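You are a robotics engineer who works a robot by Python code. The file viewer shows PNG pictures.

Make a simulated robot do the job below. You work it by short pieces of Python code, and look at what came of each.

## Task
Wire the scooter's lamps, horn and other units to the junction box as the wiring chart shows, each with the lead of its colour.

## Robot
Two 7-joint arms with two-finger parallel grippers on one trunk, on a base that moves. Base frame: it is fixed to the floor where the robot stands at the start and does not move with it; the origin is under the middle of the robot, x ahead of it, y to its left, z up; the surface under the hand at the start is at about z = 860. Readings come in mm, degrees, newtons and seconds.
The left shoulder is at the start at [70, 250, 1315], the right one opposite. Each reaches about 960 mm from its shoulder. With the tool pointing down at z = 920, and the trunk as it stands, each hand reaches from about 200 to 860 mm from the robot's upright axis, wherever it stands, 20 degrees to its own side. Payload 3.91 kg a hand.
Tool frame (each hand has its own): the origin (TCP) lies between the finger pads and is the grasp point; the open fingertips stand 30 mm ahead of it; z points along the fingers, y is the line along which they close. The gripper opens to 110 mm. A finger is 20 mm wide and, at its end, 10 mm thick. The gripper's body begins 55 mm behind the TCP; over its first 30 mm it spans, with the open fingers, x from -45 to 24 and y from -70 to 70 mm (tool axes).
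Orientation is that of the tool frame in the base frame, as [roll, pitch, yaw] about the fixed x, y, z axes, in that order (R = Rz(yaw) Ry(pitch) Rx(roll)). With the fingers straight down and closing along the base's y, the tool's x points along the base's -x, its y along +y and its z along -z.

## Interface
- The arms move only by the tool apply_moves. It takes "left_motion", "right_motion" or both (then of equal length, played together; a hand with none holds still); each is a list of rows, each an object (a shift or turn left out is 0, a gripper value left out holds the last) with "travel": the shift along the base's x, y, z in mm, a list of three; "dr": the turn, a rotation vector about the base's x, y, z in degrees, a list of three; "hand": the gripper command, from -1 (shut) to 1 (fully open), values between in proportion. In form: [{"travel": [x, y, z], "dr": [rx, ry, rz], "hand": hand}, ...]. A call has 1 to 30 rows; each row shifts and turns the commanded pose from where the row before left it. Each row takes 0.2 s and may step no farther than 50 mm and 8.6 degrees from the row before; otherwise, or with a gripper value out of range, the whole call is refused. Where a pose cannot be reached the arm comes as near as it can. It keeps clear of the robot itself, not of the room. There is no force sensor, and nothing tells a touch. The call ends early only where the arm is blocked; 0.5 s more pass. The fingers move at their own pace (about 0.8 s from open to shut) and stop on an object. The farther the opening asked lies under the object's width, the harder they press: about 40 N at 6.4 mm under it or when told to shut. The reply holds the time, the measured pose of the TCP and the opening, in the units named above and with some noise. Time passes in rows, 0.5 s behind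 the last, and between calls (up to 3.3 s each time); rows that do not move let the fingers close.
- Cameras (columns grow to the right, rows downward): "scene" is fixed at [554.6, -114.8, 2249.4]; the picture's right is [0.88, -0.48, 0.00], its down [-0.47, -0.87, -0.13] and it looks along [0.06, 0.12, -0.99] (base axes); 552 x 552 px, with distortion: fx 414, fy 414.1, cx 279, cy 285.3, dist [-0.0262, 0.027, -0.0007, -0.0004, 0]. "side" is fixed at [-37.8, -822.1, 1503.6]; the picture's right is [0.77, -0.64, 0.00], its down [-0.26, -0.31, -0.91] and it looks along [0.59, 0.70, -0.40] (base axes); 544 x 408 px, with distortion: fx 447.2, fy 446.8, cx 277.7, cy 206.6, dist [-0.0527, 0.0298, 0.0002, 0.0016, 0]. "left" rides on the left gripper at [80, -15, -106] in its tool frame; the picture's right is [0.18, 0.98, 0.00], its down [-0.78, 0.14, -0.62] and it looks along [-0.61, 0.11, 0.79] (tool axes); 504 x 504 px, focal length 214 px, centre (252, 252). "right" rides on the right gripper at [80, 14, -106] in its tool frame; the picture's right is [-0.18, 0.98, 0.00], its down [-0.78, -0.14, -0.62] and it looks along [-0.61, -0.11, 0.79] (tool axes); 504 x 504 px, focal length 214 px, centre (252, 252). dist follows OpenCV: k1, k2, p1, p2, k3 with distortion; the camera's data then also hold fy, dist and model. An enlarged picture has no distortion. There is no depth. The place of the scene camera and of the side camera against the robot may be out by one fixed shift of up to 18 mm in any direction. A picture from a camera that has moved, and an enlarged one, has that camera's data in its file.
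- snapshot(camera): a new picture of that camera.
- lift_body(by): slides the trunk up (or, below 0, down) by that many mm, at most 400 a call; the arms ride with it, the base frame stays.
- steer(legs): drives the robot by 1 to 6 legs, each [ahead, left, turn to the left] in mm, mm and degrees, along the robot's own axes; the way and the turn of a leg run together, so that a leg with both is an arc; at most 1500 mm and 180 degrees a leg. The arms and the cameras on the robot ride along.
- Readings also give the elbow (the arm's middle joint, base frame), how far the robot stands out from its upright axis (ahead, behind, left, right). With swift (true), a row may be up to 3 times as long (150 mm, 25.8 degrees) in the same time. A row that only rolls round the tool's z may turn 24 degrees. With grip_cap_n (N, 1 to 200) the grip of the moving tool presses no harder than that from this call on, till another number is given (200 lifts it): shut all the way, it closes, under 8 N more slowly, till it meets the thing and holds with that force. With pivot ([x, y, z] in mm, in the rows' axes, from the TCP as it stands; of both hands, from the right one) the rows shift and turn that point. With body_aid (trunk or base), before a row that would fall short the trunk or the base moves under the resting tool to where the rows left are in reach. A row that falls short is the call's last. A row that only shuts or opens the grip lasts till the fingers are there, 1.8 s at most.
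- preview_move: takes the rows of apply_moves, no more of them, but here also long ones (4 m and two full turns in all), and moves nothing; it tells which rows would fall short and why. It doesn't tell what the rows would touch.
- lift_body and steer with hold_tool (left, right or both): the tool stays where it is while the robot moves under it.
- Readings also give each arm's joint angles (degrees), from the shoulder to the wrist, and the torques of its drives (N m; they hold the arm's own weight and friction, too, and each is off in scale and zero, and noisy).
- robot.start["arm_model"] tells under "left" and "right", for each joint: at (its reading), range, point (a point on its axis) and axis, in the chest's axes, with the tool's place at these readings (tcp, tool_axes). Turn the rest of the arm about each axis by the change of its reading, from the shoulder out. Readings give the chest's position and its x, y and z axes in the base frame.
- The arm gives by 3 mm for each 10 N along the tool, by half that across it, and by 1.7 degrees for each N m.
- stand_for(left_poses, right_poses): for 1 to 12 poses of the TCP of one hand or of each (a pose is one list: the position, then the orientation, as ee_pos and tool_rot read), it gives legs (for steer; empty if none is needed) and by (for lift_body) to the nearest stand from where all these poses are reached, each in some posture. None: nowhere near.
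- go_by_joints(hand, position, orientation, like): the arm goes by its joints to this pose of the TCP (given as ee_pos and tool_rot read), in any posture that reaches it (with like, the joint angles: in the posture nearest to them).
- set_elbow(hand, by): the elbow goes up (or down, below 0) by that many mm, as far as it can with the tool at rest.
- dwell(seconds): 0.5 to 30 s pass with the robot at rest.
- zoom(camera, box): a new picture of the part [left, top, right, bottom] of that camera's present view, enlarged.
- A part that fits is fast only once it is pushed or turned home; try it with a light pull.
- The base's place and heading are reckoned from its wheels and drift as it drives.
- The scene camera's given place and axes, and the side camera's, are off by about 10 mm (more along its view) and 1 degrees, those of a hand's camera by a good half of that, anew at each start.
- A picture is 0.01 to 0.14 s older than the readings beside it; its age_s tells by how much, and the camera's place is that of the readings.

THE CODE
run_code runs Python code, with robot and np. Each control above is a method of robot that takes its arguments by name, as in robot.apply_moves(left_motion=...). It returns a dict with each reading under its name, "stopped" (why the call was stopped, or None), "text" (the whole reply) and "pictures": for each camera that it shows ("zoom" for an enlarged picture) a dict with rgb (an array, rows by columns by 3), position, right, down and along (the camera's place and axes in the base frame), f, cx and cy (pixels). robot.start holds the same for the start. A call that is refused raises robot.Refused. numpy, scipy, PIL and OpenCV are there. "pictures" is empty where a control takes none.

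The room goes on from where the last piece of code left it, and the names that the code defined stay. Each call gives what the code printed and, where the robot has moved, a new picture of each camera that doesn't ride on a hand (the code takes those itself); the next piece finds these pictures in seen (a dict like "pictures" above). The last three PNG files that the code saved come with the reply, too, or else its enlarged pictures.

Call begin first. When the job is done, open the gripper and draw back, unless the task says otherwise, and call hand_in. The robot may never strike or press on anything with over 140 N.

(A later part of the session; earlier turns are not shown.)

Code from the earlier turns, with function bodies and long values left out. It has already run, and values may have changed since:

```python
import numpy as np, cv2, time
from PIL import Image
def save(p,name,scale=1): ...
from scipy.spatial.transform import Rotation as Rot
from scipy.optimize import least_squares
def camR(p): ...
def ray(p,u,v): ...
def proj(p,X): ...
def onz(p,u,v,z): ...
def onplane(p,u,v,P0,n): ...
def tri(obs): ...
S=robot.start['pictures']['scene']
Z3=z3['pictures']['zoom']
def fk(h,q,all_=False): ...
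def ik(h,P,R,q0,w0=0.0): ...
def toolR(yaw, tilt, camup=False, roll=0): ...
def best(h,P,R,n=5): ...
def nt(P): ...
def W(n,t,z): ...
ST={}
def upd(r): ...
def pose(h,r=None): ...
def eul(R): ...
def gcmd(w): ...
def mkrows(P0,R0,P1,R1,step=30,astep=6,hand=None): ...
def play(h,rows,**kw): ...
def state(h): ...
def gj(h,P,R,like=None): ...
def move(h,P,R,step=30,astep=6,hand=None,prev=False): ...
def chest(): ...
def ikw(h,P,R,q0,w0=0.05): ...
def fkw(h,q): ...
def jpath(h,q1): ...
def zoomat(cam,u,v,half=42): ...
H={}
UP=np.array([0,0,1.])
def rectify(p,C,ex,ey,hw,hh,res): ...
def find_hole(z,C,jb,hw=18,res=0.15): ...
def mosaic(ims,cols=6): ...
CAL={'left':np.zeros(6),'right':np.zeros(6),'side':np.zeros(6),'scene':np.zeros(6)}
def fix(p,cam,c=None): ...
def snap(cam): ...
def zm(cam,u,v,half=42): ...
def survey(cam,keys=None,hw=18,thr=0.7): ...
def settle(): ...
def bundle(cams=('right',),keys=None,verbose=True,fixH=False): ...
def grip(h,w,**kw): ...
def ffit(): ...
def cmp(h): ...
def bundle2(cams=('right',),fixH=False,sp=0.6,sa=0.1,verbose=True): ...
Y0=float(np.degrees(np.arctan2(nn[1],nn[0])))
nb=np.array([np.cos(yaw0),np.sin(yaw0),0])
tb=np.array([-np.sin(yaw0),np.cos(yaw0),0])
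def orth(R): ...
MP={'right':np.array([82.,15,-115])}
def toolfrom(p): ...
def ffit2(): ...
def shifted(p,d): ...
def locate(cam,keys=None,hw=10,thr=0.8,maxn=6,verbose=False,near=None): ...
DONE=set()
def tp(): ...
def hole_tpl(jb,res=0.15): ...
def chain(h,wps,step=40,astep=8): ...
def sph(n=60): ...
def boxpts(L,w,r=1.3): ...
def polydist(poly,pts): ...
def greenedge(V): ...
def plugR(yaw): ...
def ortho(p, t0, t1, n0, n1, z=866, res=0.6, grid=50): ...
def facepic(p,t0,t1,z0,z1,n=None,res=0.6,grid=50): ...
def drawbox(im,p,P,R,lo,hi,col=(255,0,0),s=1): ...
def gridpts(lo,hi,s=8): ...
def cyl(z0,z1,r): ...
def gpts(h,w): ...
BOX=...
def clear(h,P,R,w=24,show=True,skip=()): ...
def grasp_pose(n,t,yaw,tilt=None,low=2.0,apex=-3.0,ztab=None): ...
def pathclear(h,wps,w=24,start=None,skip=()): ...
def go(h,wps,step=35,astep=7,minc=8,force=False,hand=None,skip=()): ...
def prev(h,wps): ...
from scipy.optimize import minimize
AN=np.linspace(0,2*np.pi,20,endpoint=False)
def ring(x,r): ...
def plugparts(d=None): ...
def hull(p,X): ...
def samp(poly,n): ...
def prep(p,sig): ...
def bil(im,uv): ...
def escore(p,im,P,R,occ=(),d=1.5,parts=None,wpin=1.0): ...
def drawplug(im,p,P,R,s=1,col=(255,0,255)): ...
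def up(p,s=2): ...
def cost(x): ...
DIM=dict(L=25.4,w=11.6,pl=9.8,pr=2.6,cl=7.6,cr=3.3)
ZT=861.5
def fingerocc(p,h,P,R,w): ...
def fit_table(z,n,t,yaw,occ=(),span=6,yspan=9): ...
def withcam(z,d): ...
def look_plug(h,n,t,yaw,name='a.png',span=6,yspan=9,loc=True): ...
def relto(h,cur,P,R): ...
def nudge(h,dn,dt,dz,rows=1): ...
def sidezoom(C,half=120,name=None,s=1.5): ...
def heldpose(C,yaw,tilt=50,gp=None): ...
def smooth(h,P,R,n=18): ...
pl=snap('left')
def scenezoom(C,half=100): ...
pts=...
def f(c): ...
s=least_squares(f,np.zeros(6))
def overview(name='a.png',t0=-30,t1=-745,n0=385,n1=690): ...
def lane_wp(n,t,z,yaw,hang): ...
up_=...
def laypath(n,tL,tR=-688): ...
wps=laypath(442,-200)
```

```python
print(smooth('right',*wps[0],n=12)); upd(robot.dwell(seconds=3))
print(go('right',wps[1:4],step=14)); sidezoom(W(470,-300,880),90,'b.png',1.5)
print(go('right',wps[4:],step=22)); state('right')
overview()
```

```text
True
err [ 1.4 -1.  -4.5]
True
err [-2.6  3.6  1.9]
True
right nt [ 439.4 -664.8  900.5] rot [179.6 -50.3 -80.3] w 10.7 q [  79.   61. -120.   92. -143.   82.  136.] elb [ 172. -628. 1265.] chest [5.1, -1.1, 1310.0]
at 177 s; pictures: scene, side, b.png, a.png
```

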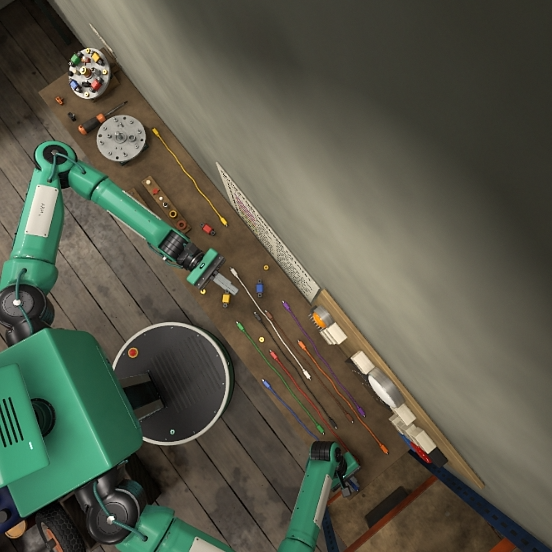

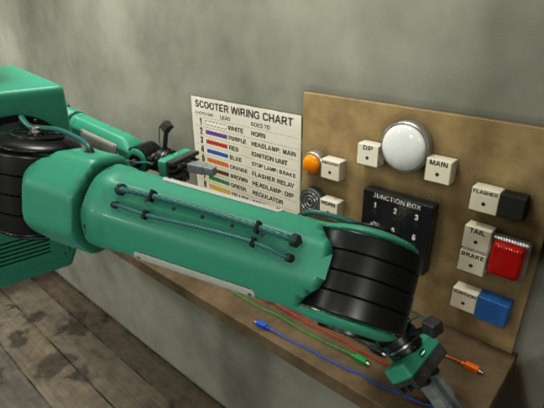

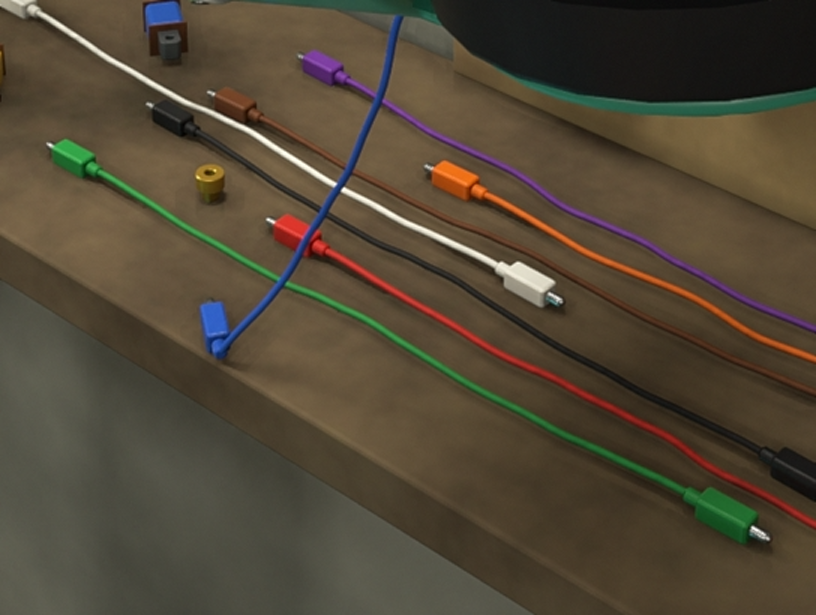

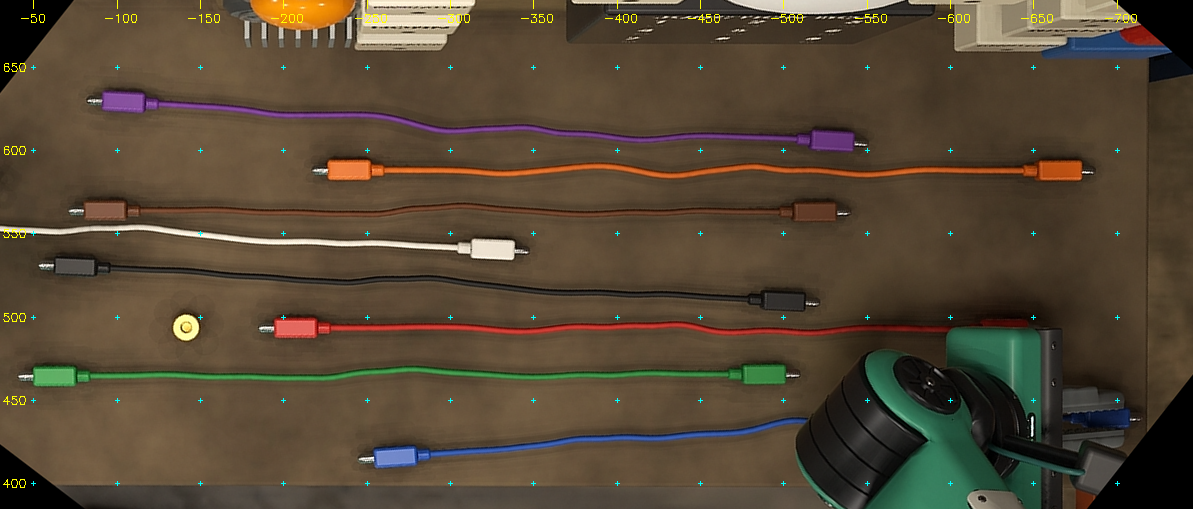

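```python
nudge('right',0,0,-9,2); grip('right',24)
P,R=pose('right'); go('right',[(P+W(0,12,45),R)],step=15)
def pregrasp(h,n,t,yaw,w=22,tilt=None,back=(0,0,40),via=(),**kw):
    Pg,Rg=grasp_pose(n,t,yaw,tilt); pre=Pg+W(*back)-plugR(yaw)[:,0]*8
    ok=go(h,list(via)+[(pre,Rg)],hand=gcmd(w)); state(h)
    if ok: return look_plug(h,n,t,yaw,**kw)
x,cur=pregrasp('right',465,-487,-90)
```

```text
right nt [ 466.3 -456.7  930.9] rot [-179.7  -50.1  -81.3] w 21.8 q [  77.   45. -113.  104. -135.  105.  150.] elb [ 268. -569. 1236.] chest [5.0, -0.1, 1310.6]
plug [ 463.65 -487.69  -89.28] score 44.5 tool [ 464.93 -458.4   931.93] loc [] [0. 0. 0.]
at 182 s; pictures: scene, side, a.png
```

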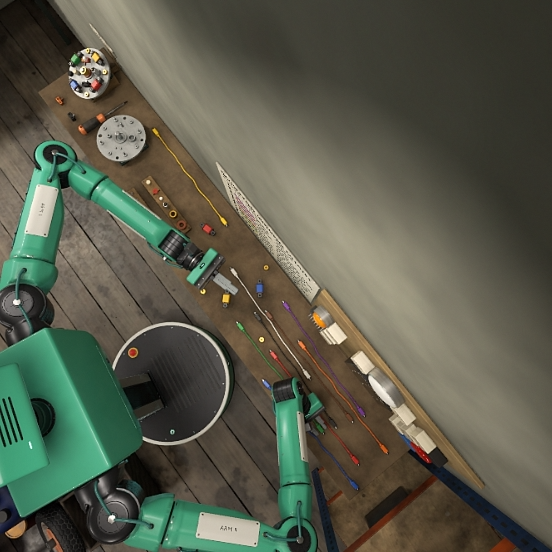

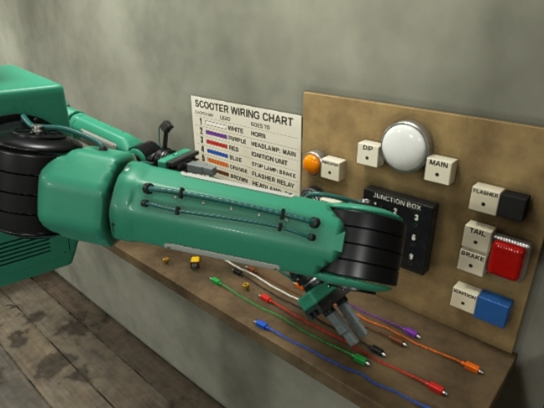

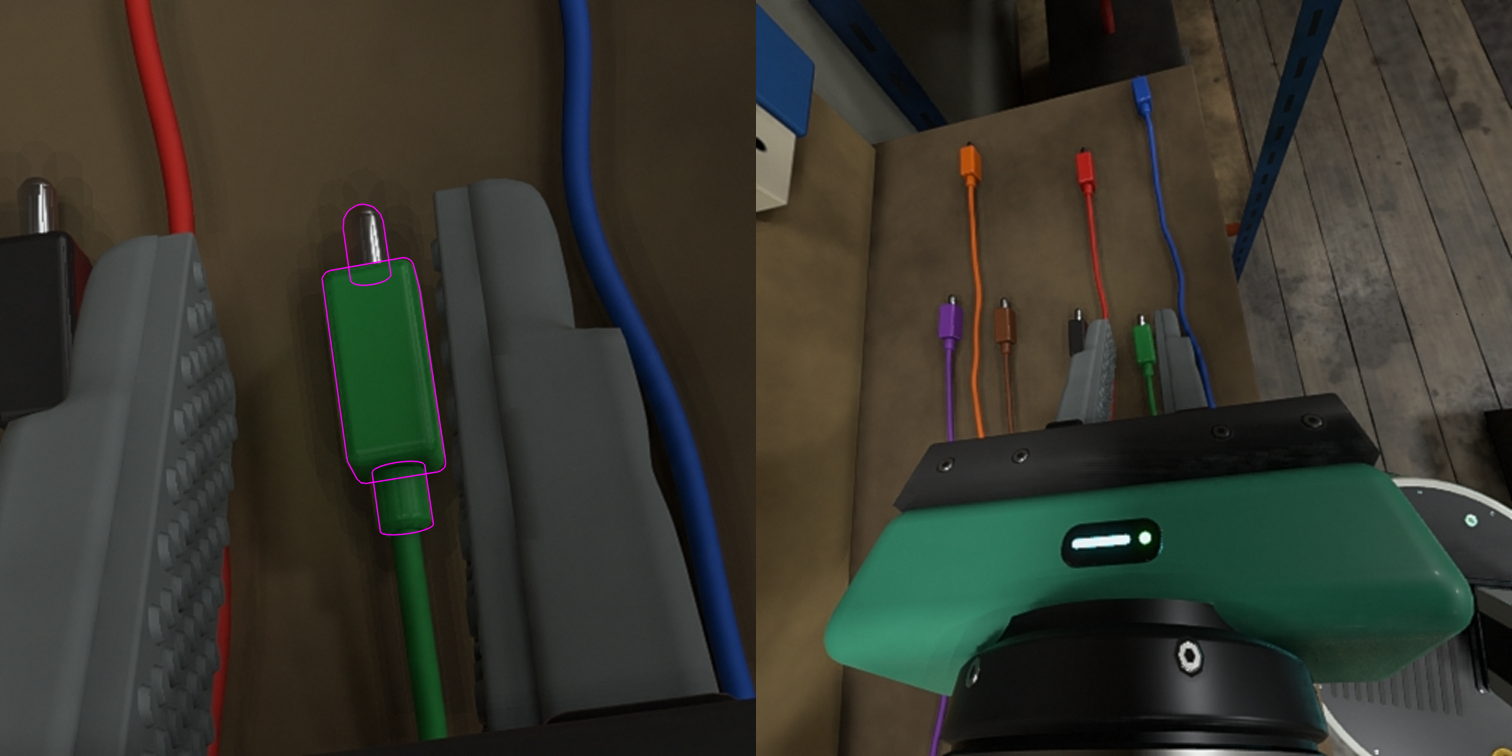

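```python
HELD={}
def descend(h,x,cur,yaw=None,tilt=None,low=2.0,apex=-3.0,dn=0,minc=5,skip=(),camup=True):
    yaw=x[2] if yaw is None else yaw
    for i,hgt in enumerate((12,0,0,0)):
        Pg,Rg=grasp_pose(x[0]+dn,x[1],yaw,tilt,low,apex); e=nt(cur[0]-Pg)
        if i>=2 and np.abs(e[:2]).max()<1.3 and abs(e[2])<0.9: break
        if not go(h,[relto(h,cur,Pg+UP*hgt,Rg)],step=12 if i==0 else 7,minc=minc,skip=skip): return None
        x,cur=look_plug(h,*x,span=1.5,yspan=0)
    Pg,Rg=grasp_pose(x[0]+dn,x[1],yaw,tilt,low,apex); print('grasp err',nt(cur[0]-Pg))
    return x,cur
def close(h,x,cur,w0=None):
    w=ST[h+'_gripper_width']; ws=list(np.arange(w-4,9,-4))
    play(h,[{'hand':gcmd(a)} for a in ws]+[{'hand':-1}]*3); print('width',ST[h+'_gripper_width'])
    p=snap(h); P,R=toolfrom(p)
    g=cur[1].T@(W(x[0],x[1],ZT+DIM['w']/2)-cur[0]); 
    pitch=np.degrees(np.arcsin(-cur[1][2,2]))   # angle between tool z and the level plug axis
    HELD[h]=np.array([g[0],0,g[2],pitch,0,0]); print('held',HELD[h])
def heldframe(h,g=None):
    g=HELD[h] if g is None else g
    Rp=toolR(0,90-g[3],True).T@Rot.from_euler('zx',[g[4],g[5]],degrees=True).as_matrix()
    return g[:3],Rp
x,cur=descend('right',x,cur); close('right',x,cur)
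def show_held(h,name='a.png'):
    p=snap(h); P,R=toolfrom(p); g,Rp=heldframe(h); z=zm(h,*proj(p,P+R@g)); P,R=toolfrom(z); im=up(z,1.5); drawplug(im,z,P+R@g,R@Rp,1.5); Image.fromarray(np.hstack([im,up(p,1.5)])).save(name)
show_held('right','b.png')
```

```text
plug [ 463.59 -487.14  -89.45] score 42.5 tool [ 462.2  -467.73  902.46] loc [] [0. 0. 0.]
plug [ 464.51 -487.43  -89.41] score 39.7 tool [ 464.57 -466.67  890.25] loc [] [0. 0. 0.]
grasp err [ 0.3   1.21 -0.19]
width 10.9
held [-4.26  0.   30.65 39.97  0.    0.  ]
at 185 s; pictures: scene, side, a.png, b.png
```

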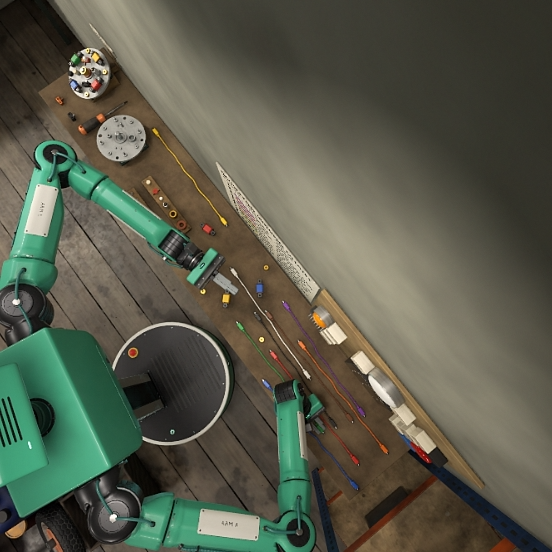

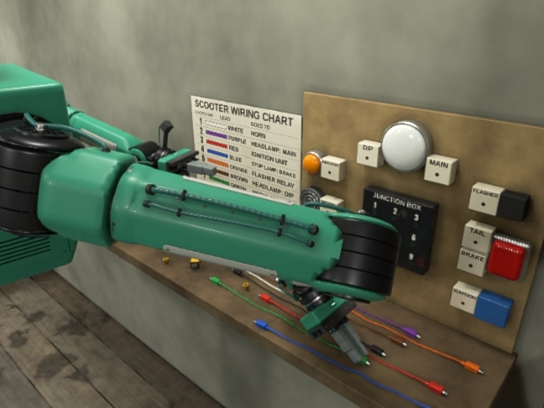

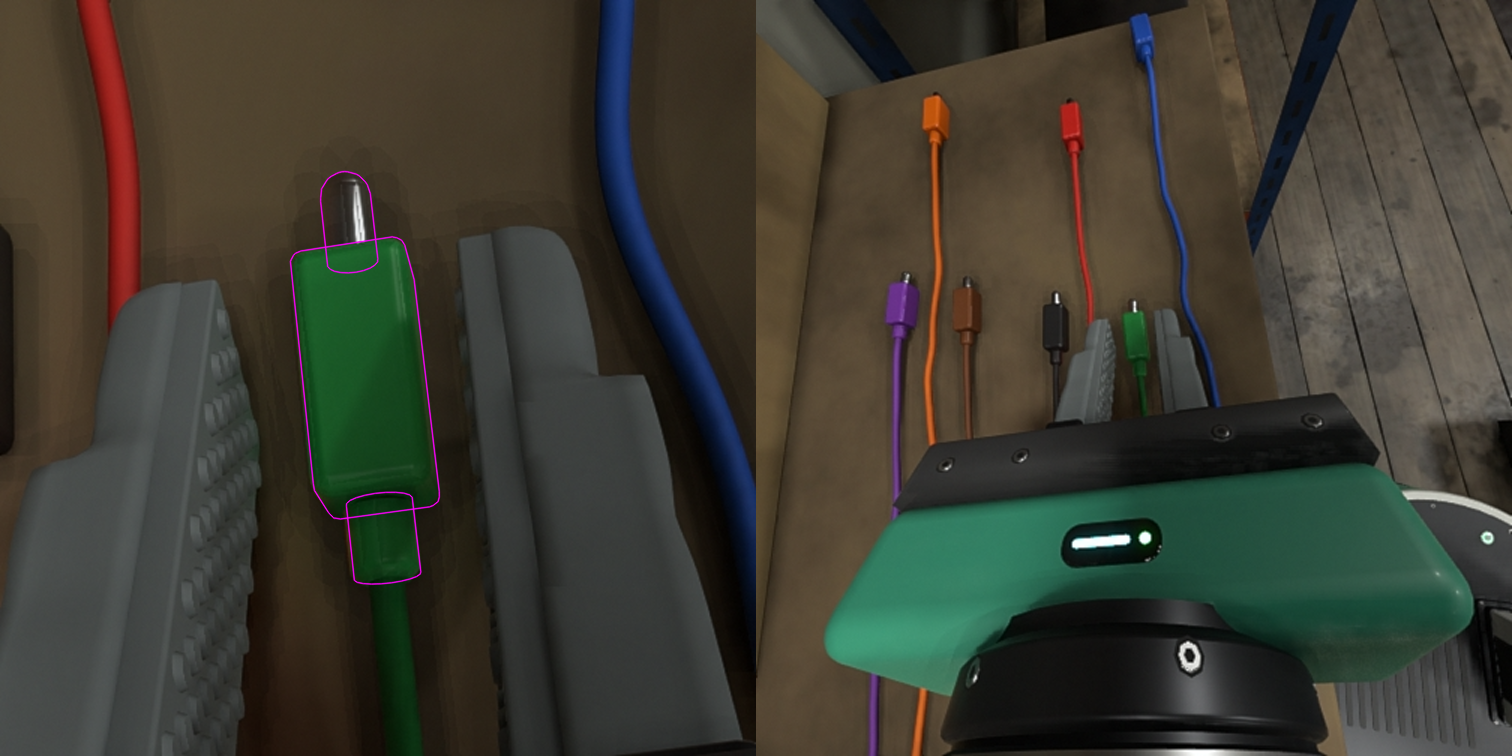

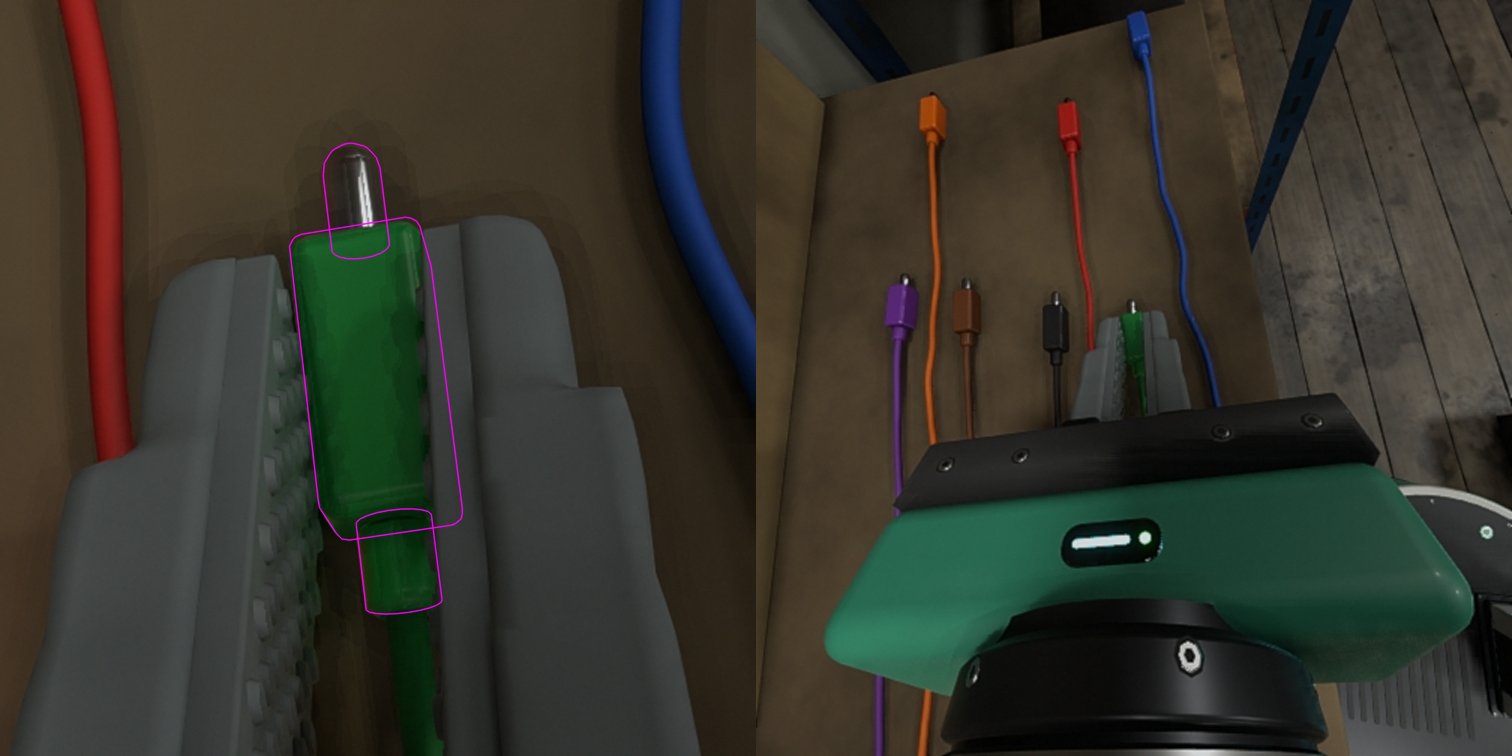

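```python
def plugto(h,C,yaw=0,pitch=0,roll=0):
    "tool pose that puts the held plug centre at C with its pin at yaw"
    g,Rp=heldframe(h); Rw=Rot.from_euler('ZYX',[Y0+yaw,-pitch,roll],degrees=True).as_matrix(); R=Rw@Rp.T; return C-R@g,R
wps=[plugto('right',W(463,-495,885),-90),plugto('right',W(458,-590,890),-90),plugto('right',W(470,-590,930),-60),plugto('right',W(505,-560,960),-20),plugto('right',W(520,-535,975),0)]
print(prev('right',wps+[plugto('right',W(590,-388,1000))]))
print(go('right',wps,step=18)); state('right'); overview()
```

```text
right hand would fall short: row 4, 5 (row 4: joint 5 at its end (1 is at the shoulder); short by 23.0 mm and 21.0 degrees; another posture of the arm reaches the last pose; with body_aid the robot looks for a place from which the rows are in reach)
PREVIEW right hand would fall short: row 16, 17, 18, 19 (row 16: joint 5 at its end (1 is at the shoulder); short by 5.0 mm and 5.0 degrees; another posture of the arm reaches the last pose; with body_aid the robot looks for a place from which the rows are in reach)
False
right nt [ 464.1 -466.9  889.5] rot [-180.   -49.7  -80.1] w 10.9 q [  73.   44. -114.  100. -138.  100.  150.] elb [ 268. -564. 1221.] chest [3.8, 0.7, 1313.3]
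at 185 s; pictures: scene, side, a.png
```

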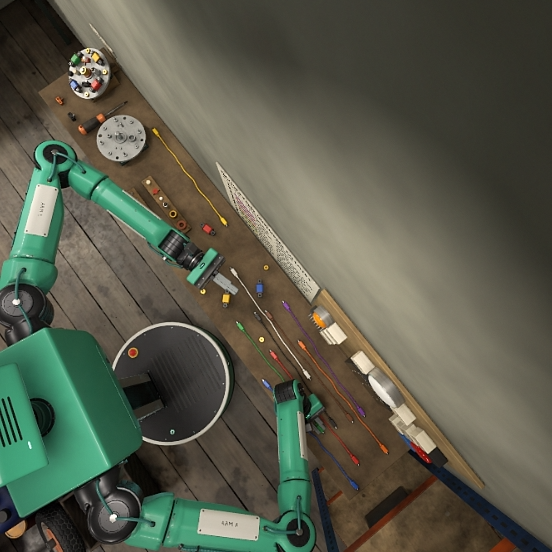

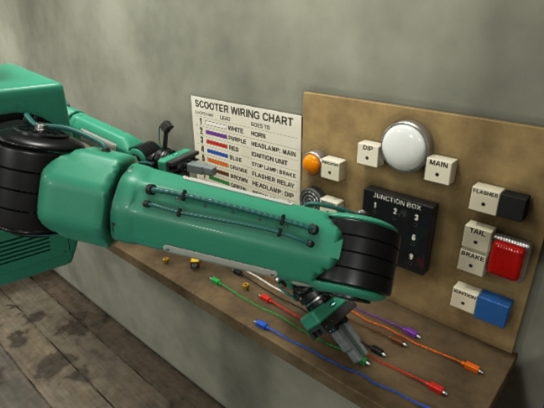

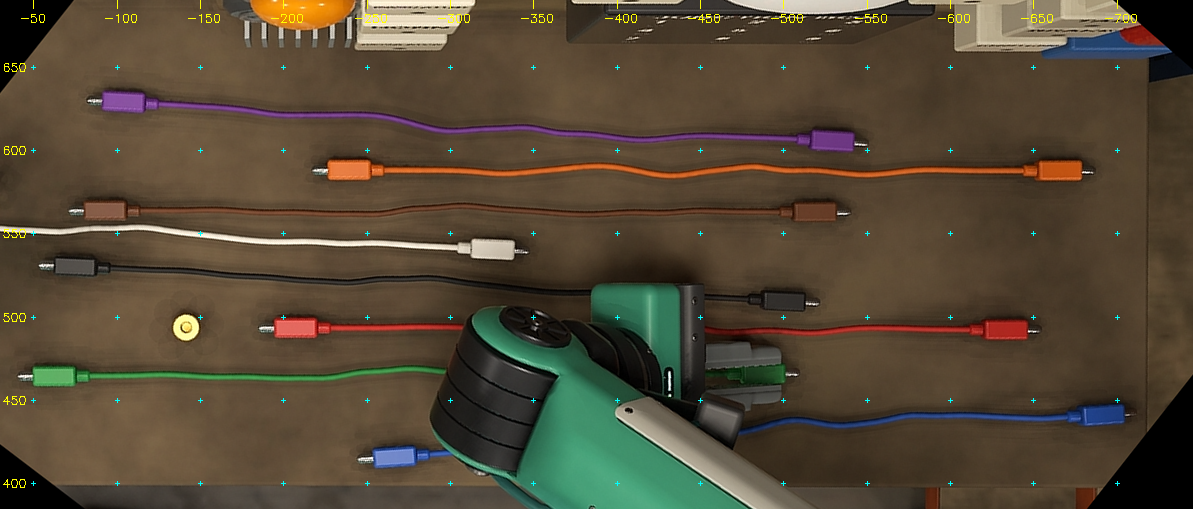

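```python
def turnpath(pit,n0=458,t=-590,z=930,nE=520,tE=-535,zE=975):
    return [plugto('right',W(n0+10,t,z),-70,pit*0.7),plugto('right',W((n0+nE)/2+10,t+10,(z+zE)/2+10),-35,pit),plugto('right',W(nE,tE,zE),0,pit*0.7)]
pre=[plugto('right',W(463,-495,885),-90),plugto('right',W(458,-590,890),-90)]
for pit in (-15,-25,-35):
    print(pit,prev('right',pre+turnpath(pit)+[plugto('right',W(590,-388,1000))])[:150])
```

```text
-15 every row is in reach
-25 every row is in reach
-35 every row is in reach
at 185 s; pictures: scene, side
```

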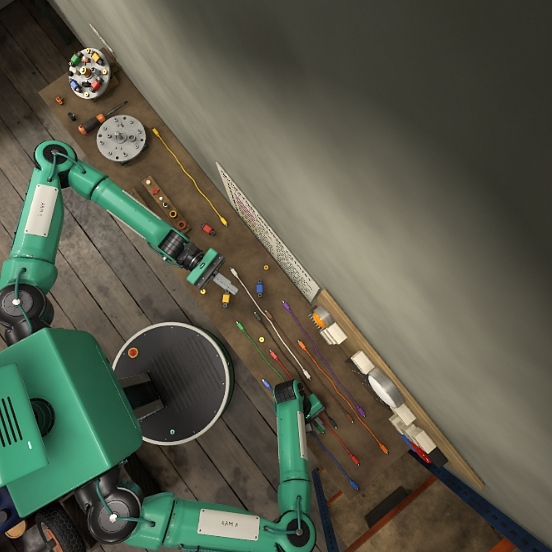

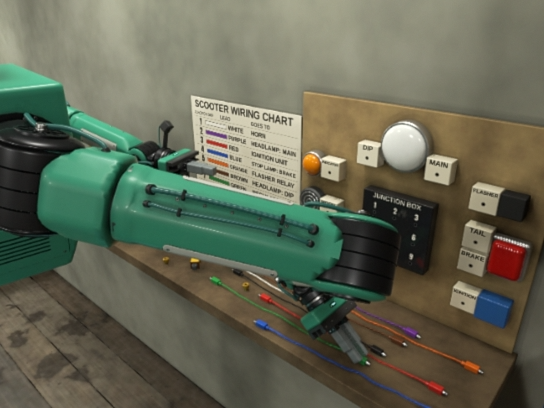

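```python
print(go('right',pre,step=18)); print(go('right',turnpath(-18),step=18)); state('right'); overview()
save(snap('left'),'b.png',1.5)
```

```text
True
True
right nt [ 505.9 -535.6 1001.1] rot [-179.9  -37.3    8.9] w 10.9 q [  92.   77. -118.  109. -125.   34.   43.] elb [  75. -655. 1310.] chest [3.7, -0.7, 1314.5]
at 191 s; pictures: scene, side, a.png, b.png
```

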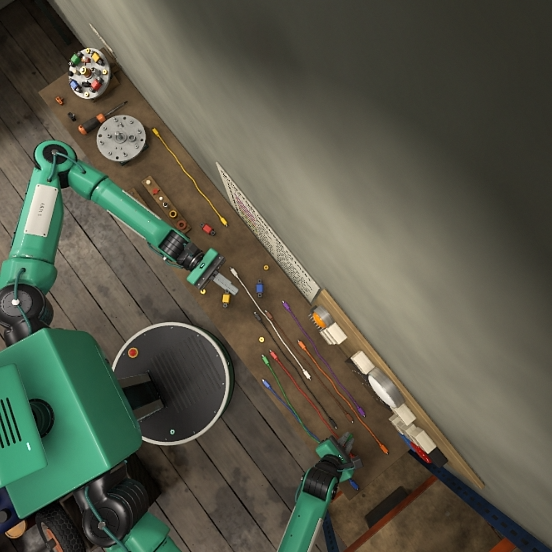

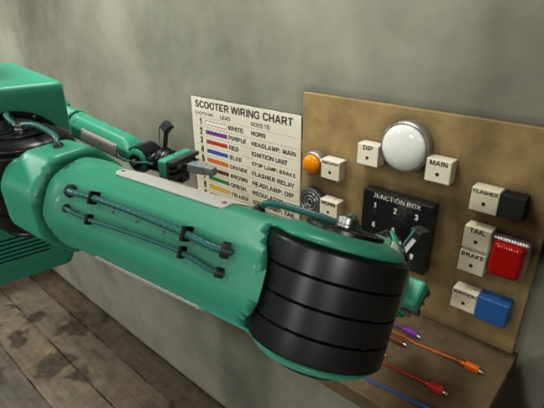

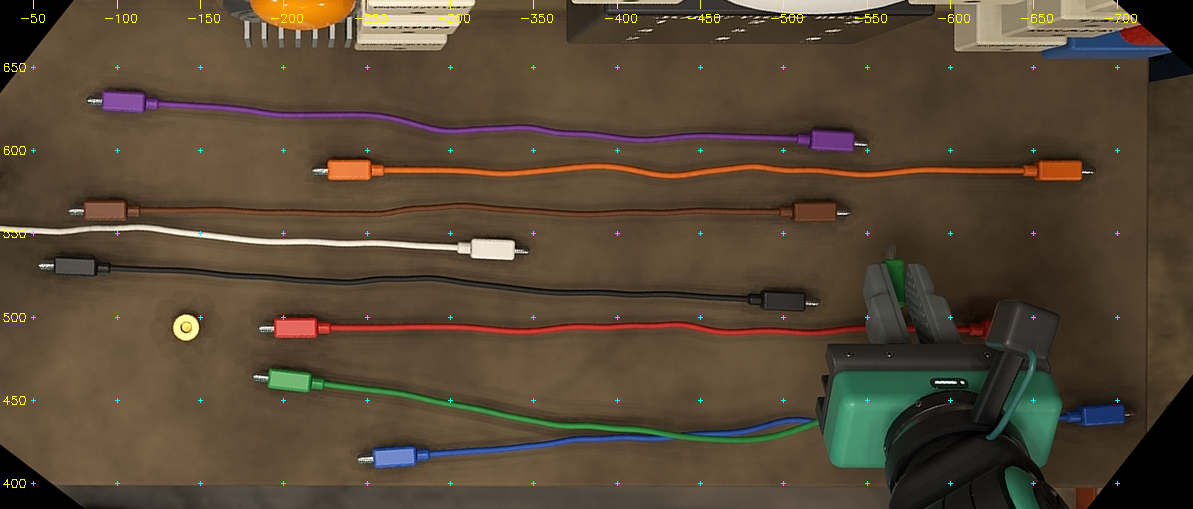

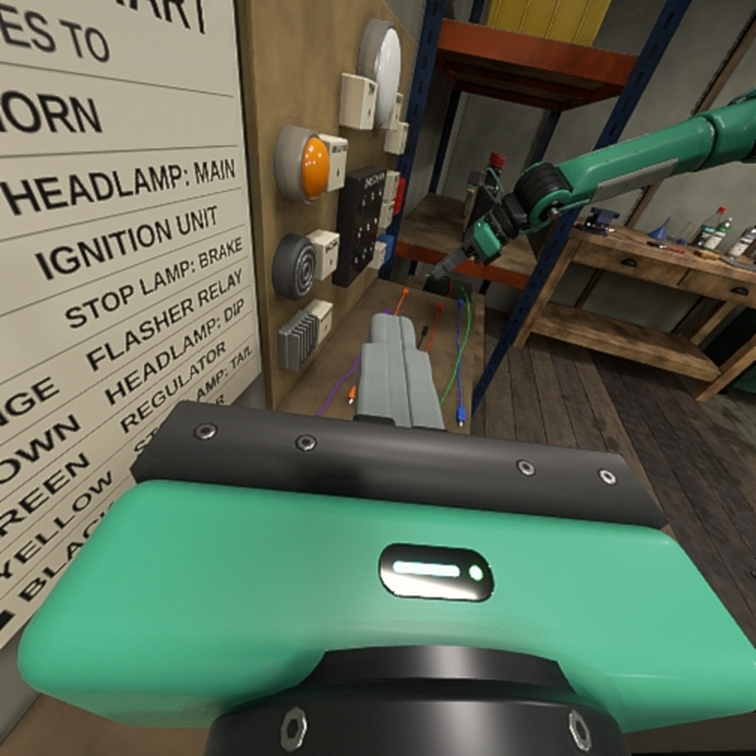

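```python
TIP=DIM['L']/2+DIM['pl']
def before(k,gap): return H[k]-nb*(TIP+gap)
print(go('right',[plugto('right',W(590,-470,1000)),plugto('right',before('J7',18))],step=18)); state('right')
def obs_pose(T,C,down=14):
    d=nt(T-C); yaw=np.degrees(np.arctan2(d[1],d[0])); el=np.degrees(np.arctan2(d[2],np.hypot(d[0],d[1])))
    R=toolR(Y0+yaw-3,90+el+down,True); return C-R@MP['left'],R
P,R=obs_pose(H['J7'],W(550,-50,1090),8); print(nt(P)); clear('left',P,R,0)
print(go('left',[(P,R)])); state('left')
pl,dl,ks=locate('left',verbose=True,near=H['J7']); pr,dr,ks=locate('right',verbose=True,near=H['J7'])
P,R=toolfrom(pr); g,Rp=heldframe('right'); C=P+R@g; print(nt(C+R@Rp[:,0]*TIP-H['J7']))
zl=shifted(zm('left',*proj(pl,C)),dl); zr=shifted(zm('right',*proj(pr,C+nb*15),48),dr)
a=up(zl,3); drawplug(a,zl,C,R@Rp,3); b=up(zr,1.5); drawplug(b,zr,C,R@Rp,1.5)
Image.fromarray(np.hstack([a[378:1134,378:1134],b])).save('a.png'); save(pl,'b.png',1.5)
```

```text
True
right nt [ 590.4 -389.  1022.8] rot [179.8 -49.8   9.5] w 10.9 q [  80.   60. -105.  112. -156.   44.   76.] elb [ 186. -623. 1276.] chest [4.1, -1.8, 1319.2]
[ 554.9  -151.36 1000.83]
  clear {'fing': (76.2, 'REG'), 'body': (72.1, 'trB'), 'wrist': (68.9, 'trY'), 'cam': (129.0, 'wall')}
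err [4.4 3.7 1.1]
True
left nt [ 559.3 -147.6 1001.9] rot [-178.6  -83.8  -68.3] w 0.2 q [  52.   32.  -85.   99. -106.   -4.  -18.] elb [ 415.  386. 1102.] chest [5.9, -2.0, 1314.0]
 locate left [('J7', 0.87), ('J4', 0.89), ('J8', 0.84), ('J5', 0.85), ('J1', 0.91), ('J2', 0.87)] [ 0.29  0.14  0.02  0.03 -0.02  0.03] res 0.34524852455382415
 locate right [('J7', 0.97), ('J4', 0.96), ('J8', 0.96), ('J5', 0.96), ('J1', 0.95), ('J9', 0.96)] [ 0.13 -0.22  0.39  0.03  0.03  0.02] res 0.32125548130295556
[-18.15  -2.84   0.29]
at 196 s; pictures: scene, side, a.png, b.png
```

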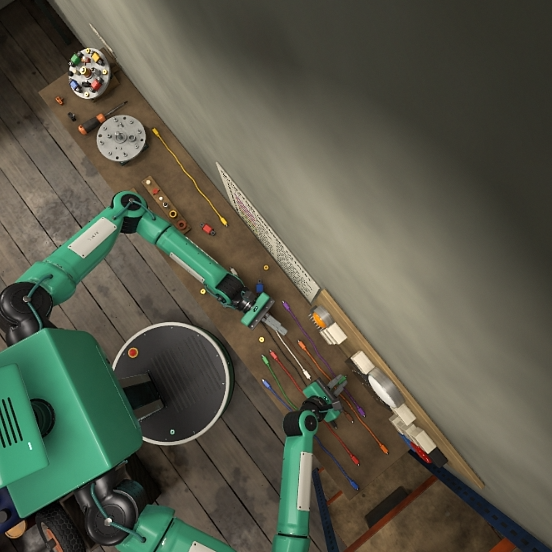

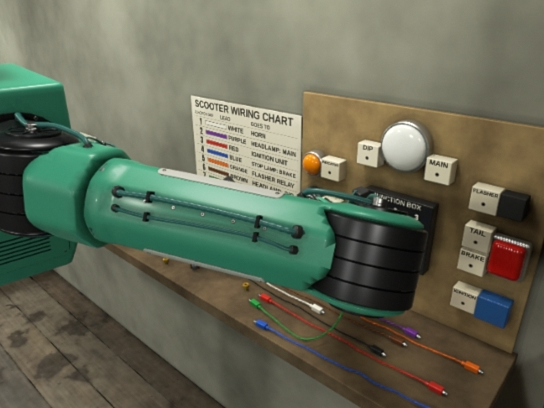

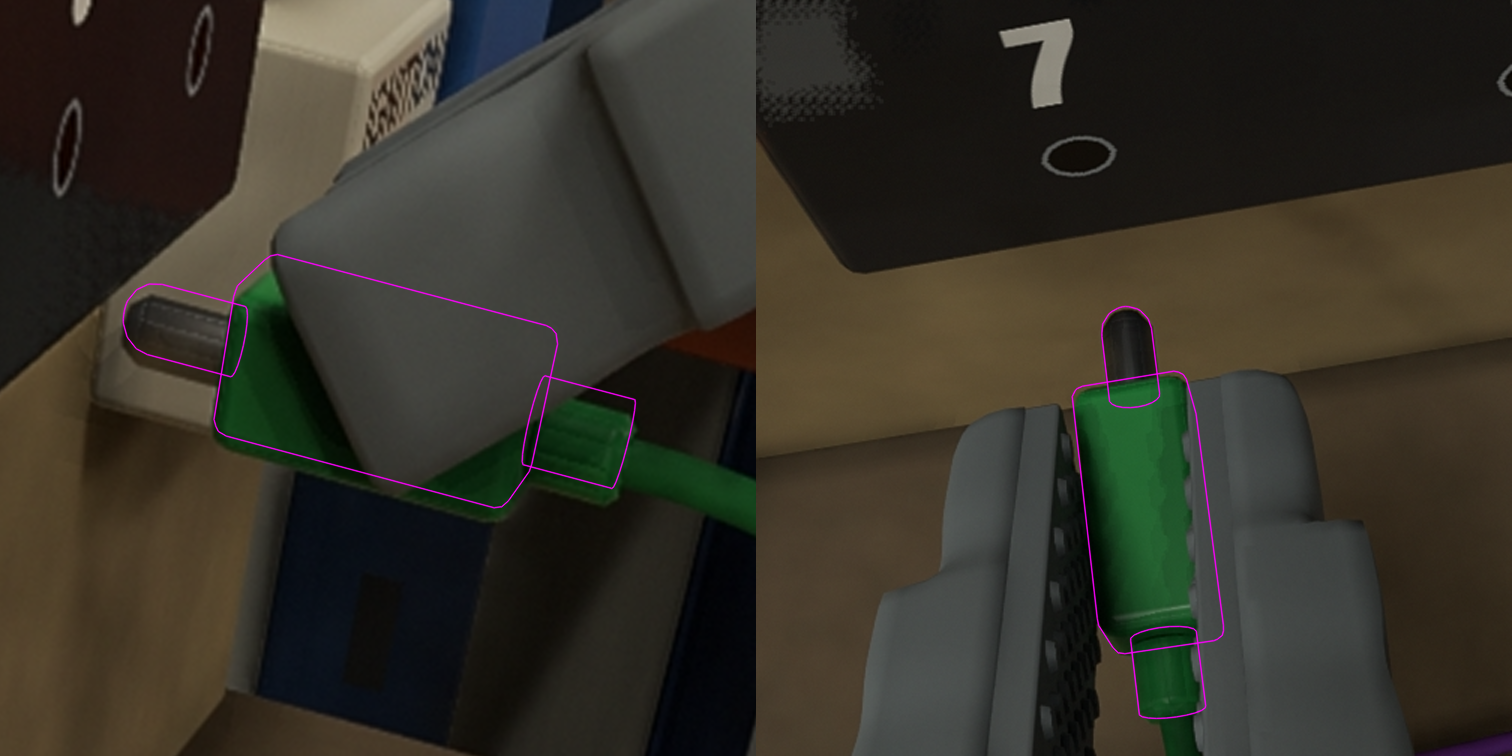

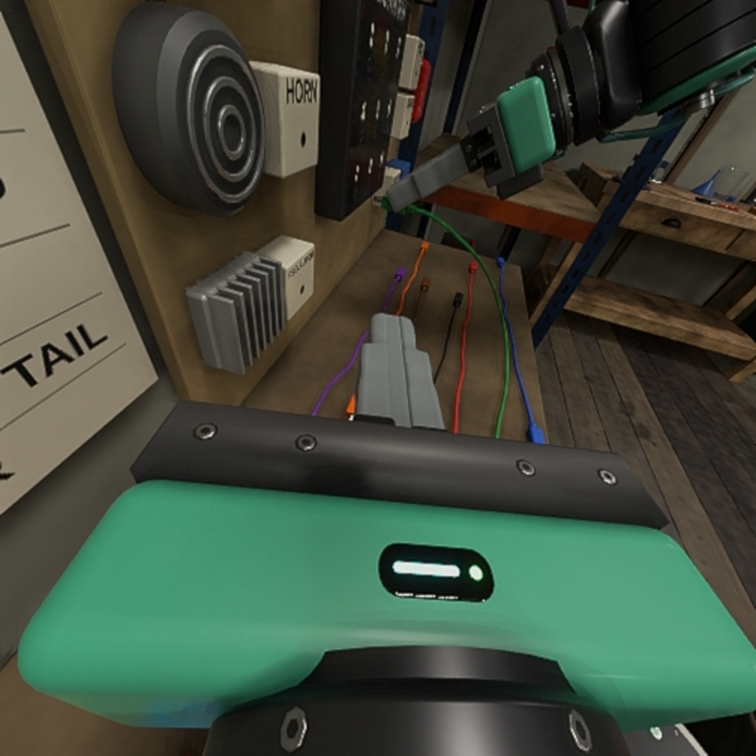

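```python
ZT=860.8
def two_views(k,nl=5,nr=5,h='right',o='left'):
    pl,dl,kl=locate(o,near=H[k],maxn=nl,thr=0.72); pr,dr,kr=locate(h,near=H[k],maxn=nr)
    P,R=toolfrom(pr); g,Rp=heldframe(h); C=P+R@g
    zl=shifted(zm(o,*proj(pl,C)),dl); zr=shifted(zm(h,*proj(pr,C+R@Rp[:,0]*10),46),dr)
    return dict(pl=pl,pr=pr,zl=zl,zr=zr,P=P,R=R,kl=kl,kr=kr,dl=dl,dr=dr)
def fit_held(V,h='right',wpin=1.0,free=(0,1,2,3,4)):
    P,R=V['P'],V['R']; w=ST[h+'_gripper_width']; g0=HELD[h].copy(); free=list(free)
    occl=fingerocc(V['zl'],h,P,R,w); occr=fingerocc(V['zr'],h,P,R,w+1.0)
    sl=1 if (V['zl']['position']-P)@R[:,1]>0 else -1; sr=1 if (V['zr']['position']-P)@R[:,1]>0 else -1
    occl=occl[:2] if sl>0 else occl[2:]; occr=occr[:2] if sr>0 else occr[2:]
    def full(x): g=g0.copy(); g[free]=x; return g
    x=g0[free]
    for sig,d in ((2.,3.),(0.8,1.2)):
        il,ir=prep(V['zl'],sig*0.7),prep(V['zr'],sig)
        def cost(x):
            gg=full(x); g,Rp=heldframe(h,gg)
            return -escore(V['zl'],il,P+R@g,R@Rp,occl,d*0.8,wpin=wpin)-escore(V['zr'],ir,P+R@g,R@Rp,occr,d,wpin=wpin)+(gg[1]/0.5)**2*.5+(gg[4]/1.)**2*.5+((gg[3]-g0[3])/4)**2*.5
        st=np.array([.7,.2,.7,1.5,.5,1])[free]
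        s=minimize(cost,x,method='Nelder-Mead',options=dict(initial_simplex=x+np.vstack([np.zeros(len(x)),np.diag(st)]),xatol=.03,fatol=.02)); x=s.x
    HELD[h]=full(x); print('held',g0,'->',HELD[h],round(-s.fun,1))
def plugstate(V,k,h='right'):
    g,Rp=heldframe(h); C=V['P']+V['R']@g; Rw=V['R']@Rp; ax=nt(Rw[:,0])
    tip=nt(C+Rw[:,0]*TIP-H[k]); return tip,np.degrees(np.arctan2(ax[1],ax[0])),np.degrees(np.arcsin(ax[2]))
def show2(V,k,name='a.png',h='right',model=True):
    g,Rp=heldframe(h); C=V['P']+V['R']@g; Rw=V['R']@Rp
    sc=int(np.clip(np.linalg.norm(V['zl']['position']-C)/130,2,4)); a=up(V['zl'],sc); b=up(V['zr'],1.5)
    if model:
        drawplug(a,V['zl'],C,Rw,sc); drawplug(b,V['zr'],C,Rw,1.5)
        rg=H[k]+3.55*(np.outer(np.cos(AN),tb)+np.outer(np.sin(AN),UP))
        for im,z,s in((a,V['zl'],sc),(b,V['zr'],1.5)):
            for uv in proj(z,rg)*s: cv2.circle(im,tuple(np.round(uv*16-8).astype(int)),12,(0,255,255),-1,cv2.LINE_AA,4)
    u,v=np.clip(proj(V['zl'],C+Rw[:,0]*6)*sc,378,504*sc-378).astype(int)
    Image.fromarray(np.hstack([a[v-378:v+378,u-378:u+378],b])).save(name)
    print('tip',*[np.round(t,2) for t in plugstate(V,k,h)],'loc',V['kl'],V['kr'])
def servo(k,gap=3,roll=0,h='right',tol=0.45,it=7,minc=3):
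    for i in range(it):
        pr,dr,kr=locate(h,near=H[k],maxn=4); P,R=toolfrom(pr); V=dict(P=P,R=R); tip,yw,pt=plugstate(V,k,h)
        print('  servo',tip,round(yw,2),round(pt,2),kr)
        if np.hypot(tip[1],tip[2])<tol and abs(tip[0]+gap)<1.5 and abs(yw)<0.8 and abs(pt)<0.8: return True
        Pt,Rt=plugto(h,before(k,gap),0,0,roll)
        if abs(yw)<0.5 and abs(pt)<0.5: Rt=R; Pt=P-W(tip[0]+gap,tip[1],tip[2])
        rows=mkrows(P,R,Pt,Rt,6,2)
        if min(v[0] for v in clear(h,Pt,Rt,11,False).values())<minc: print('NOT CLEAR'); return False
        play(h,rows)
    return False
V=two_views('J7'); fit_held(V); show2(V,'J7')
print(servo('J7',4)); V=two_views('J7'); show2(V,'J7','b.png'); print(ST['right_joint torques'])
```

```text
held [-4.26  0.   30.65 39.97  0.    0.  ] -> [-5.15 -0.02 31.47 40.78  0.14  0.  ] 72.3
tip [-18.11  -2.76  -0.58] 0.27 0.61 loc ['J7', 'J4', 'J8', 'J5', 'J1'] ['J7', 'J4', 'J8', 'J5', 'J1']
  servo [-18.07  -2.78  -0.66] 0.27 0.63 ['J7', 'J4', 'J8', 'J5']
  servo [-3.75  0.15  0.46] -0.13 0.04 ['J7', 'J4', 'J8', 'J5']
  servo [-4.19 -0.05  0.71] -0.08 0.13 ['J7', 'J4', 'J8', 'J5']
  servo [-4.11  0.61 -0.53] -0.04 0.11 ['J7', 'J4', 'J8', 'J5']
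  servo [-4.35 -0.63 -0.74] 0.01 0.16 ['J7', 'J4', 'J8', 'J5']
  servo [-4.    0.7   0.25] -0.04 0.12 ['J7', 'J4', 'J8', 'J5']
  servo [-4.02  0.6   0.29] -0.03 0.13 ['J7', 'J4', 'J8', 'J5']
False
tip [-4.11 -1.1   0.56] -0.06 0.07 loc ['J7', 'J4', 'J8', 'J5', 'J1'] ['J7', 'J4', 'J8', 'J5', 'J1']
[19.36, 2.24, 9.94, 0.84, -0.48, -0.24, 0.11]
at 201 s; pictures: scene, side, a.png, b.png
```

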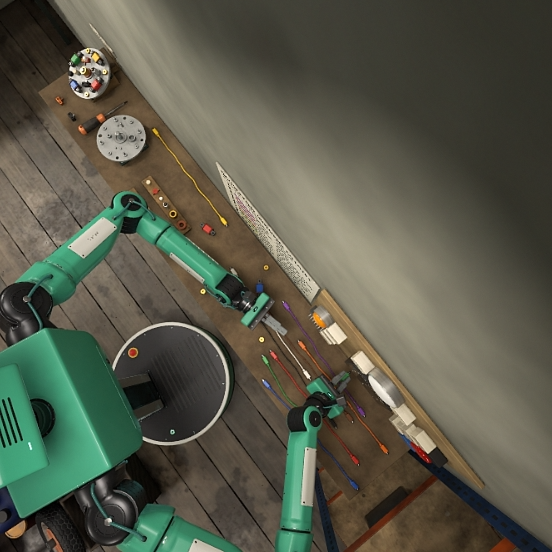

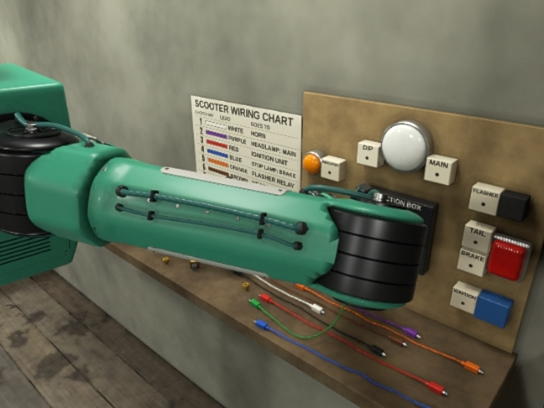

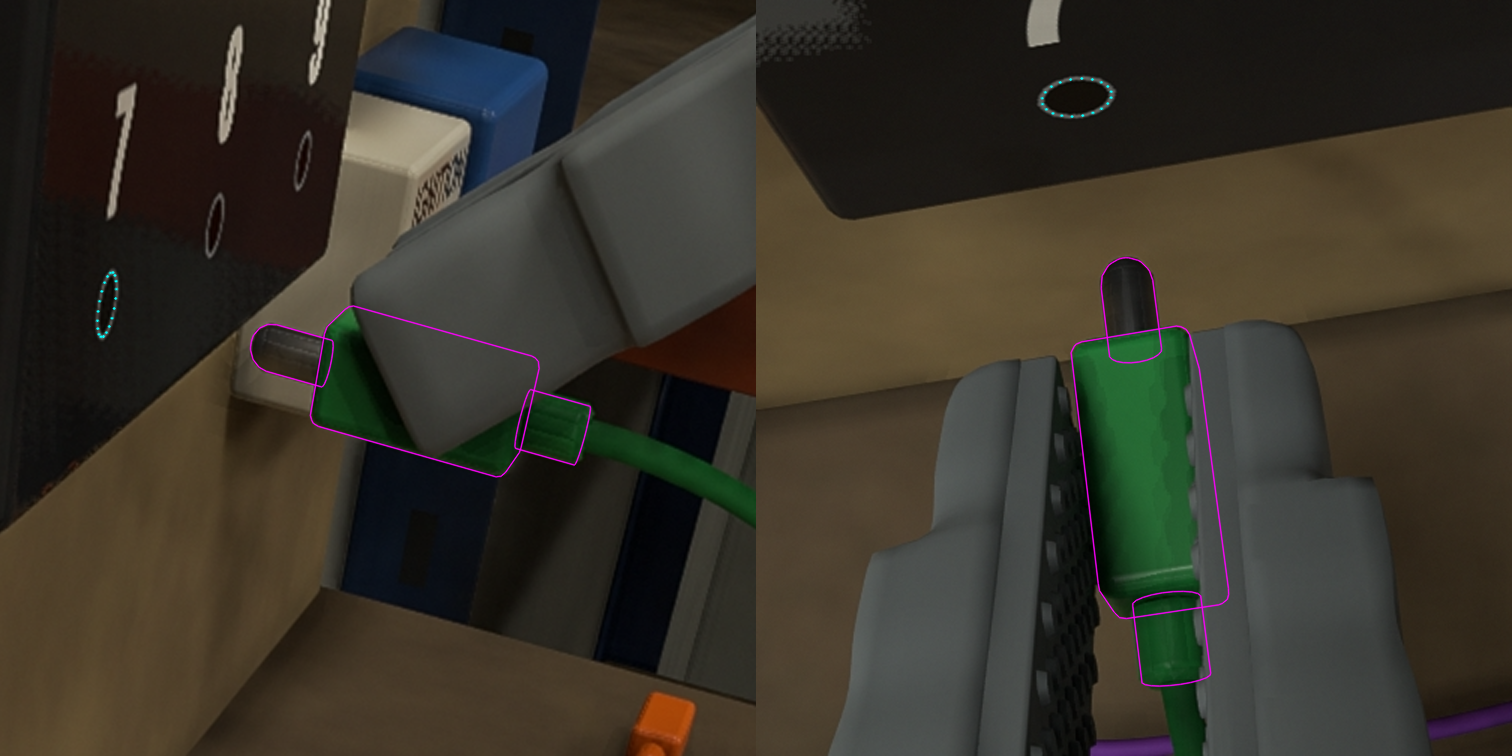

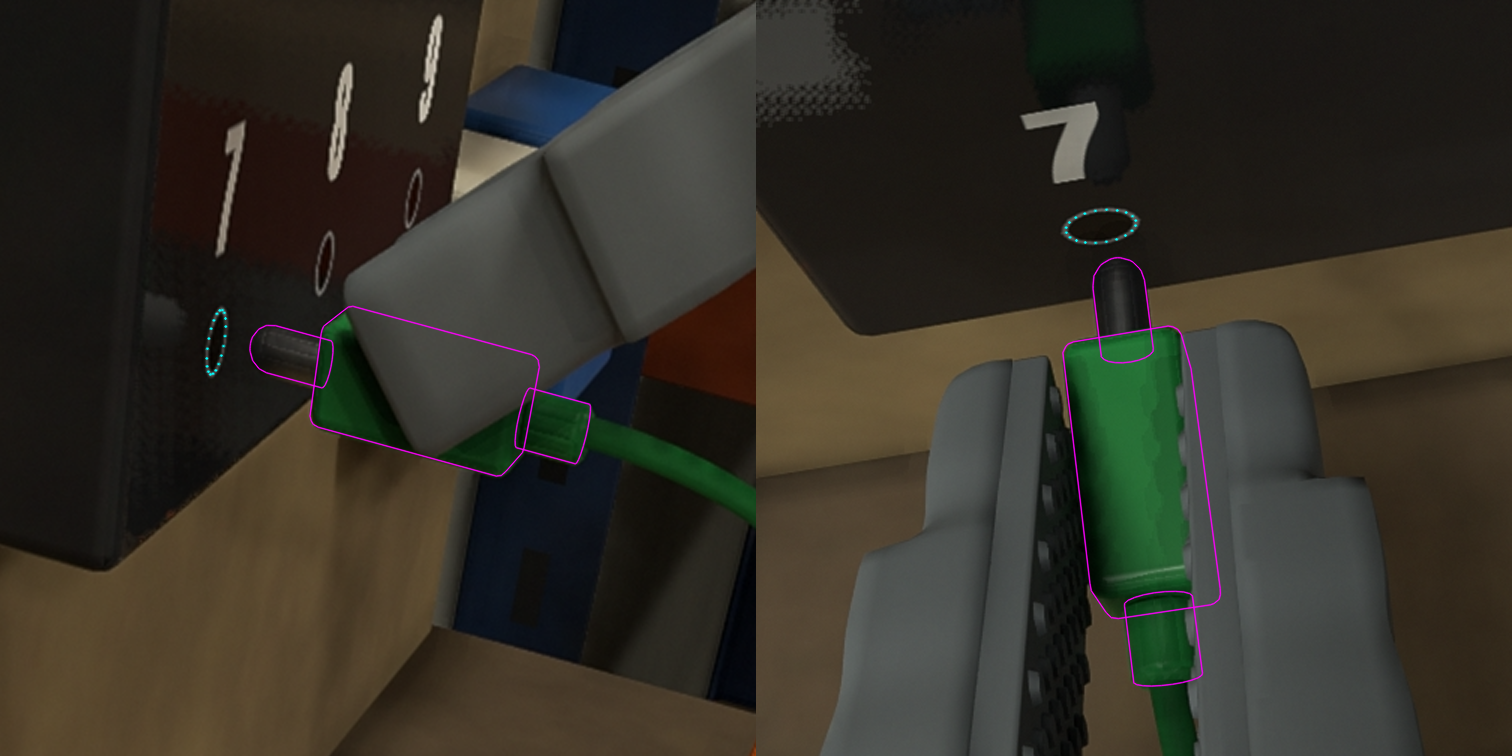

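```python
def force(h,t0):
    q=np.array(ST[h+'_joint angles']); P,R,_=fkw(h,q); J=[]
    for i in range(7):
        d=q.copy(); d[i]+=0.5; P2,R2,_=fkw(h,d); J.append(((P2+R2@[0,0,30])-(P+R@[0,0,30]))/np.radians(0.5)/1000)
    J=np.array(J); dt=np.array(ST[h+'_joint torques'])-t0; w=np.array([1,1,1.5,2,4,4,4.])
    return nt(np.linalg.lstsq(J*w[:,None],dt*w,rcond=None)[0])
def tipnow(k,h='right',maxn=4):
    keys=[j for j in H if j not in DONE and j!=k] if k in INS else None
    pr,dr,kr=locate(h,keys=keys,near=H[k],maxn=maxn); P,R=toolfrom(pr); tip,yw,pt=plugstate(dict(P=P,R=R),k,h); return tip,yw,pt,kr
INS=set()
T0=np.array(ST['right_joint torques'])
nudge('right',2.5,0.6,-0.3); print(tipnow('J7'),force('right',T0))
```

```text
(array([-0.81, -0.84, -0.43]), np.float64(-0.04300182344250484), np.float64(0.03203568141993534), ['J7', 'J4', 'J8', 'J5']) [-1.04  0.02  1.09]
at 202 s; pictures: scene, side, 878_zoom.png, 879_zoom.png, 880_zoom.png
```

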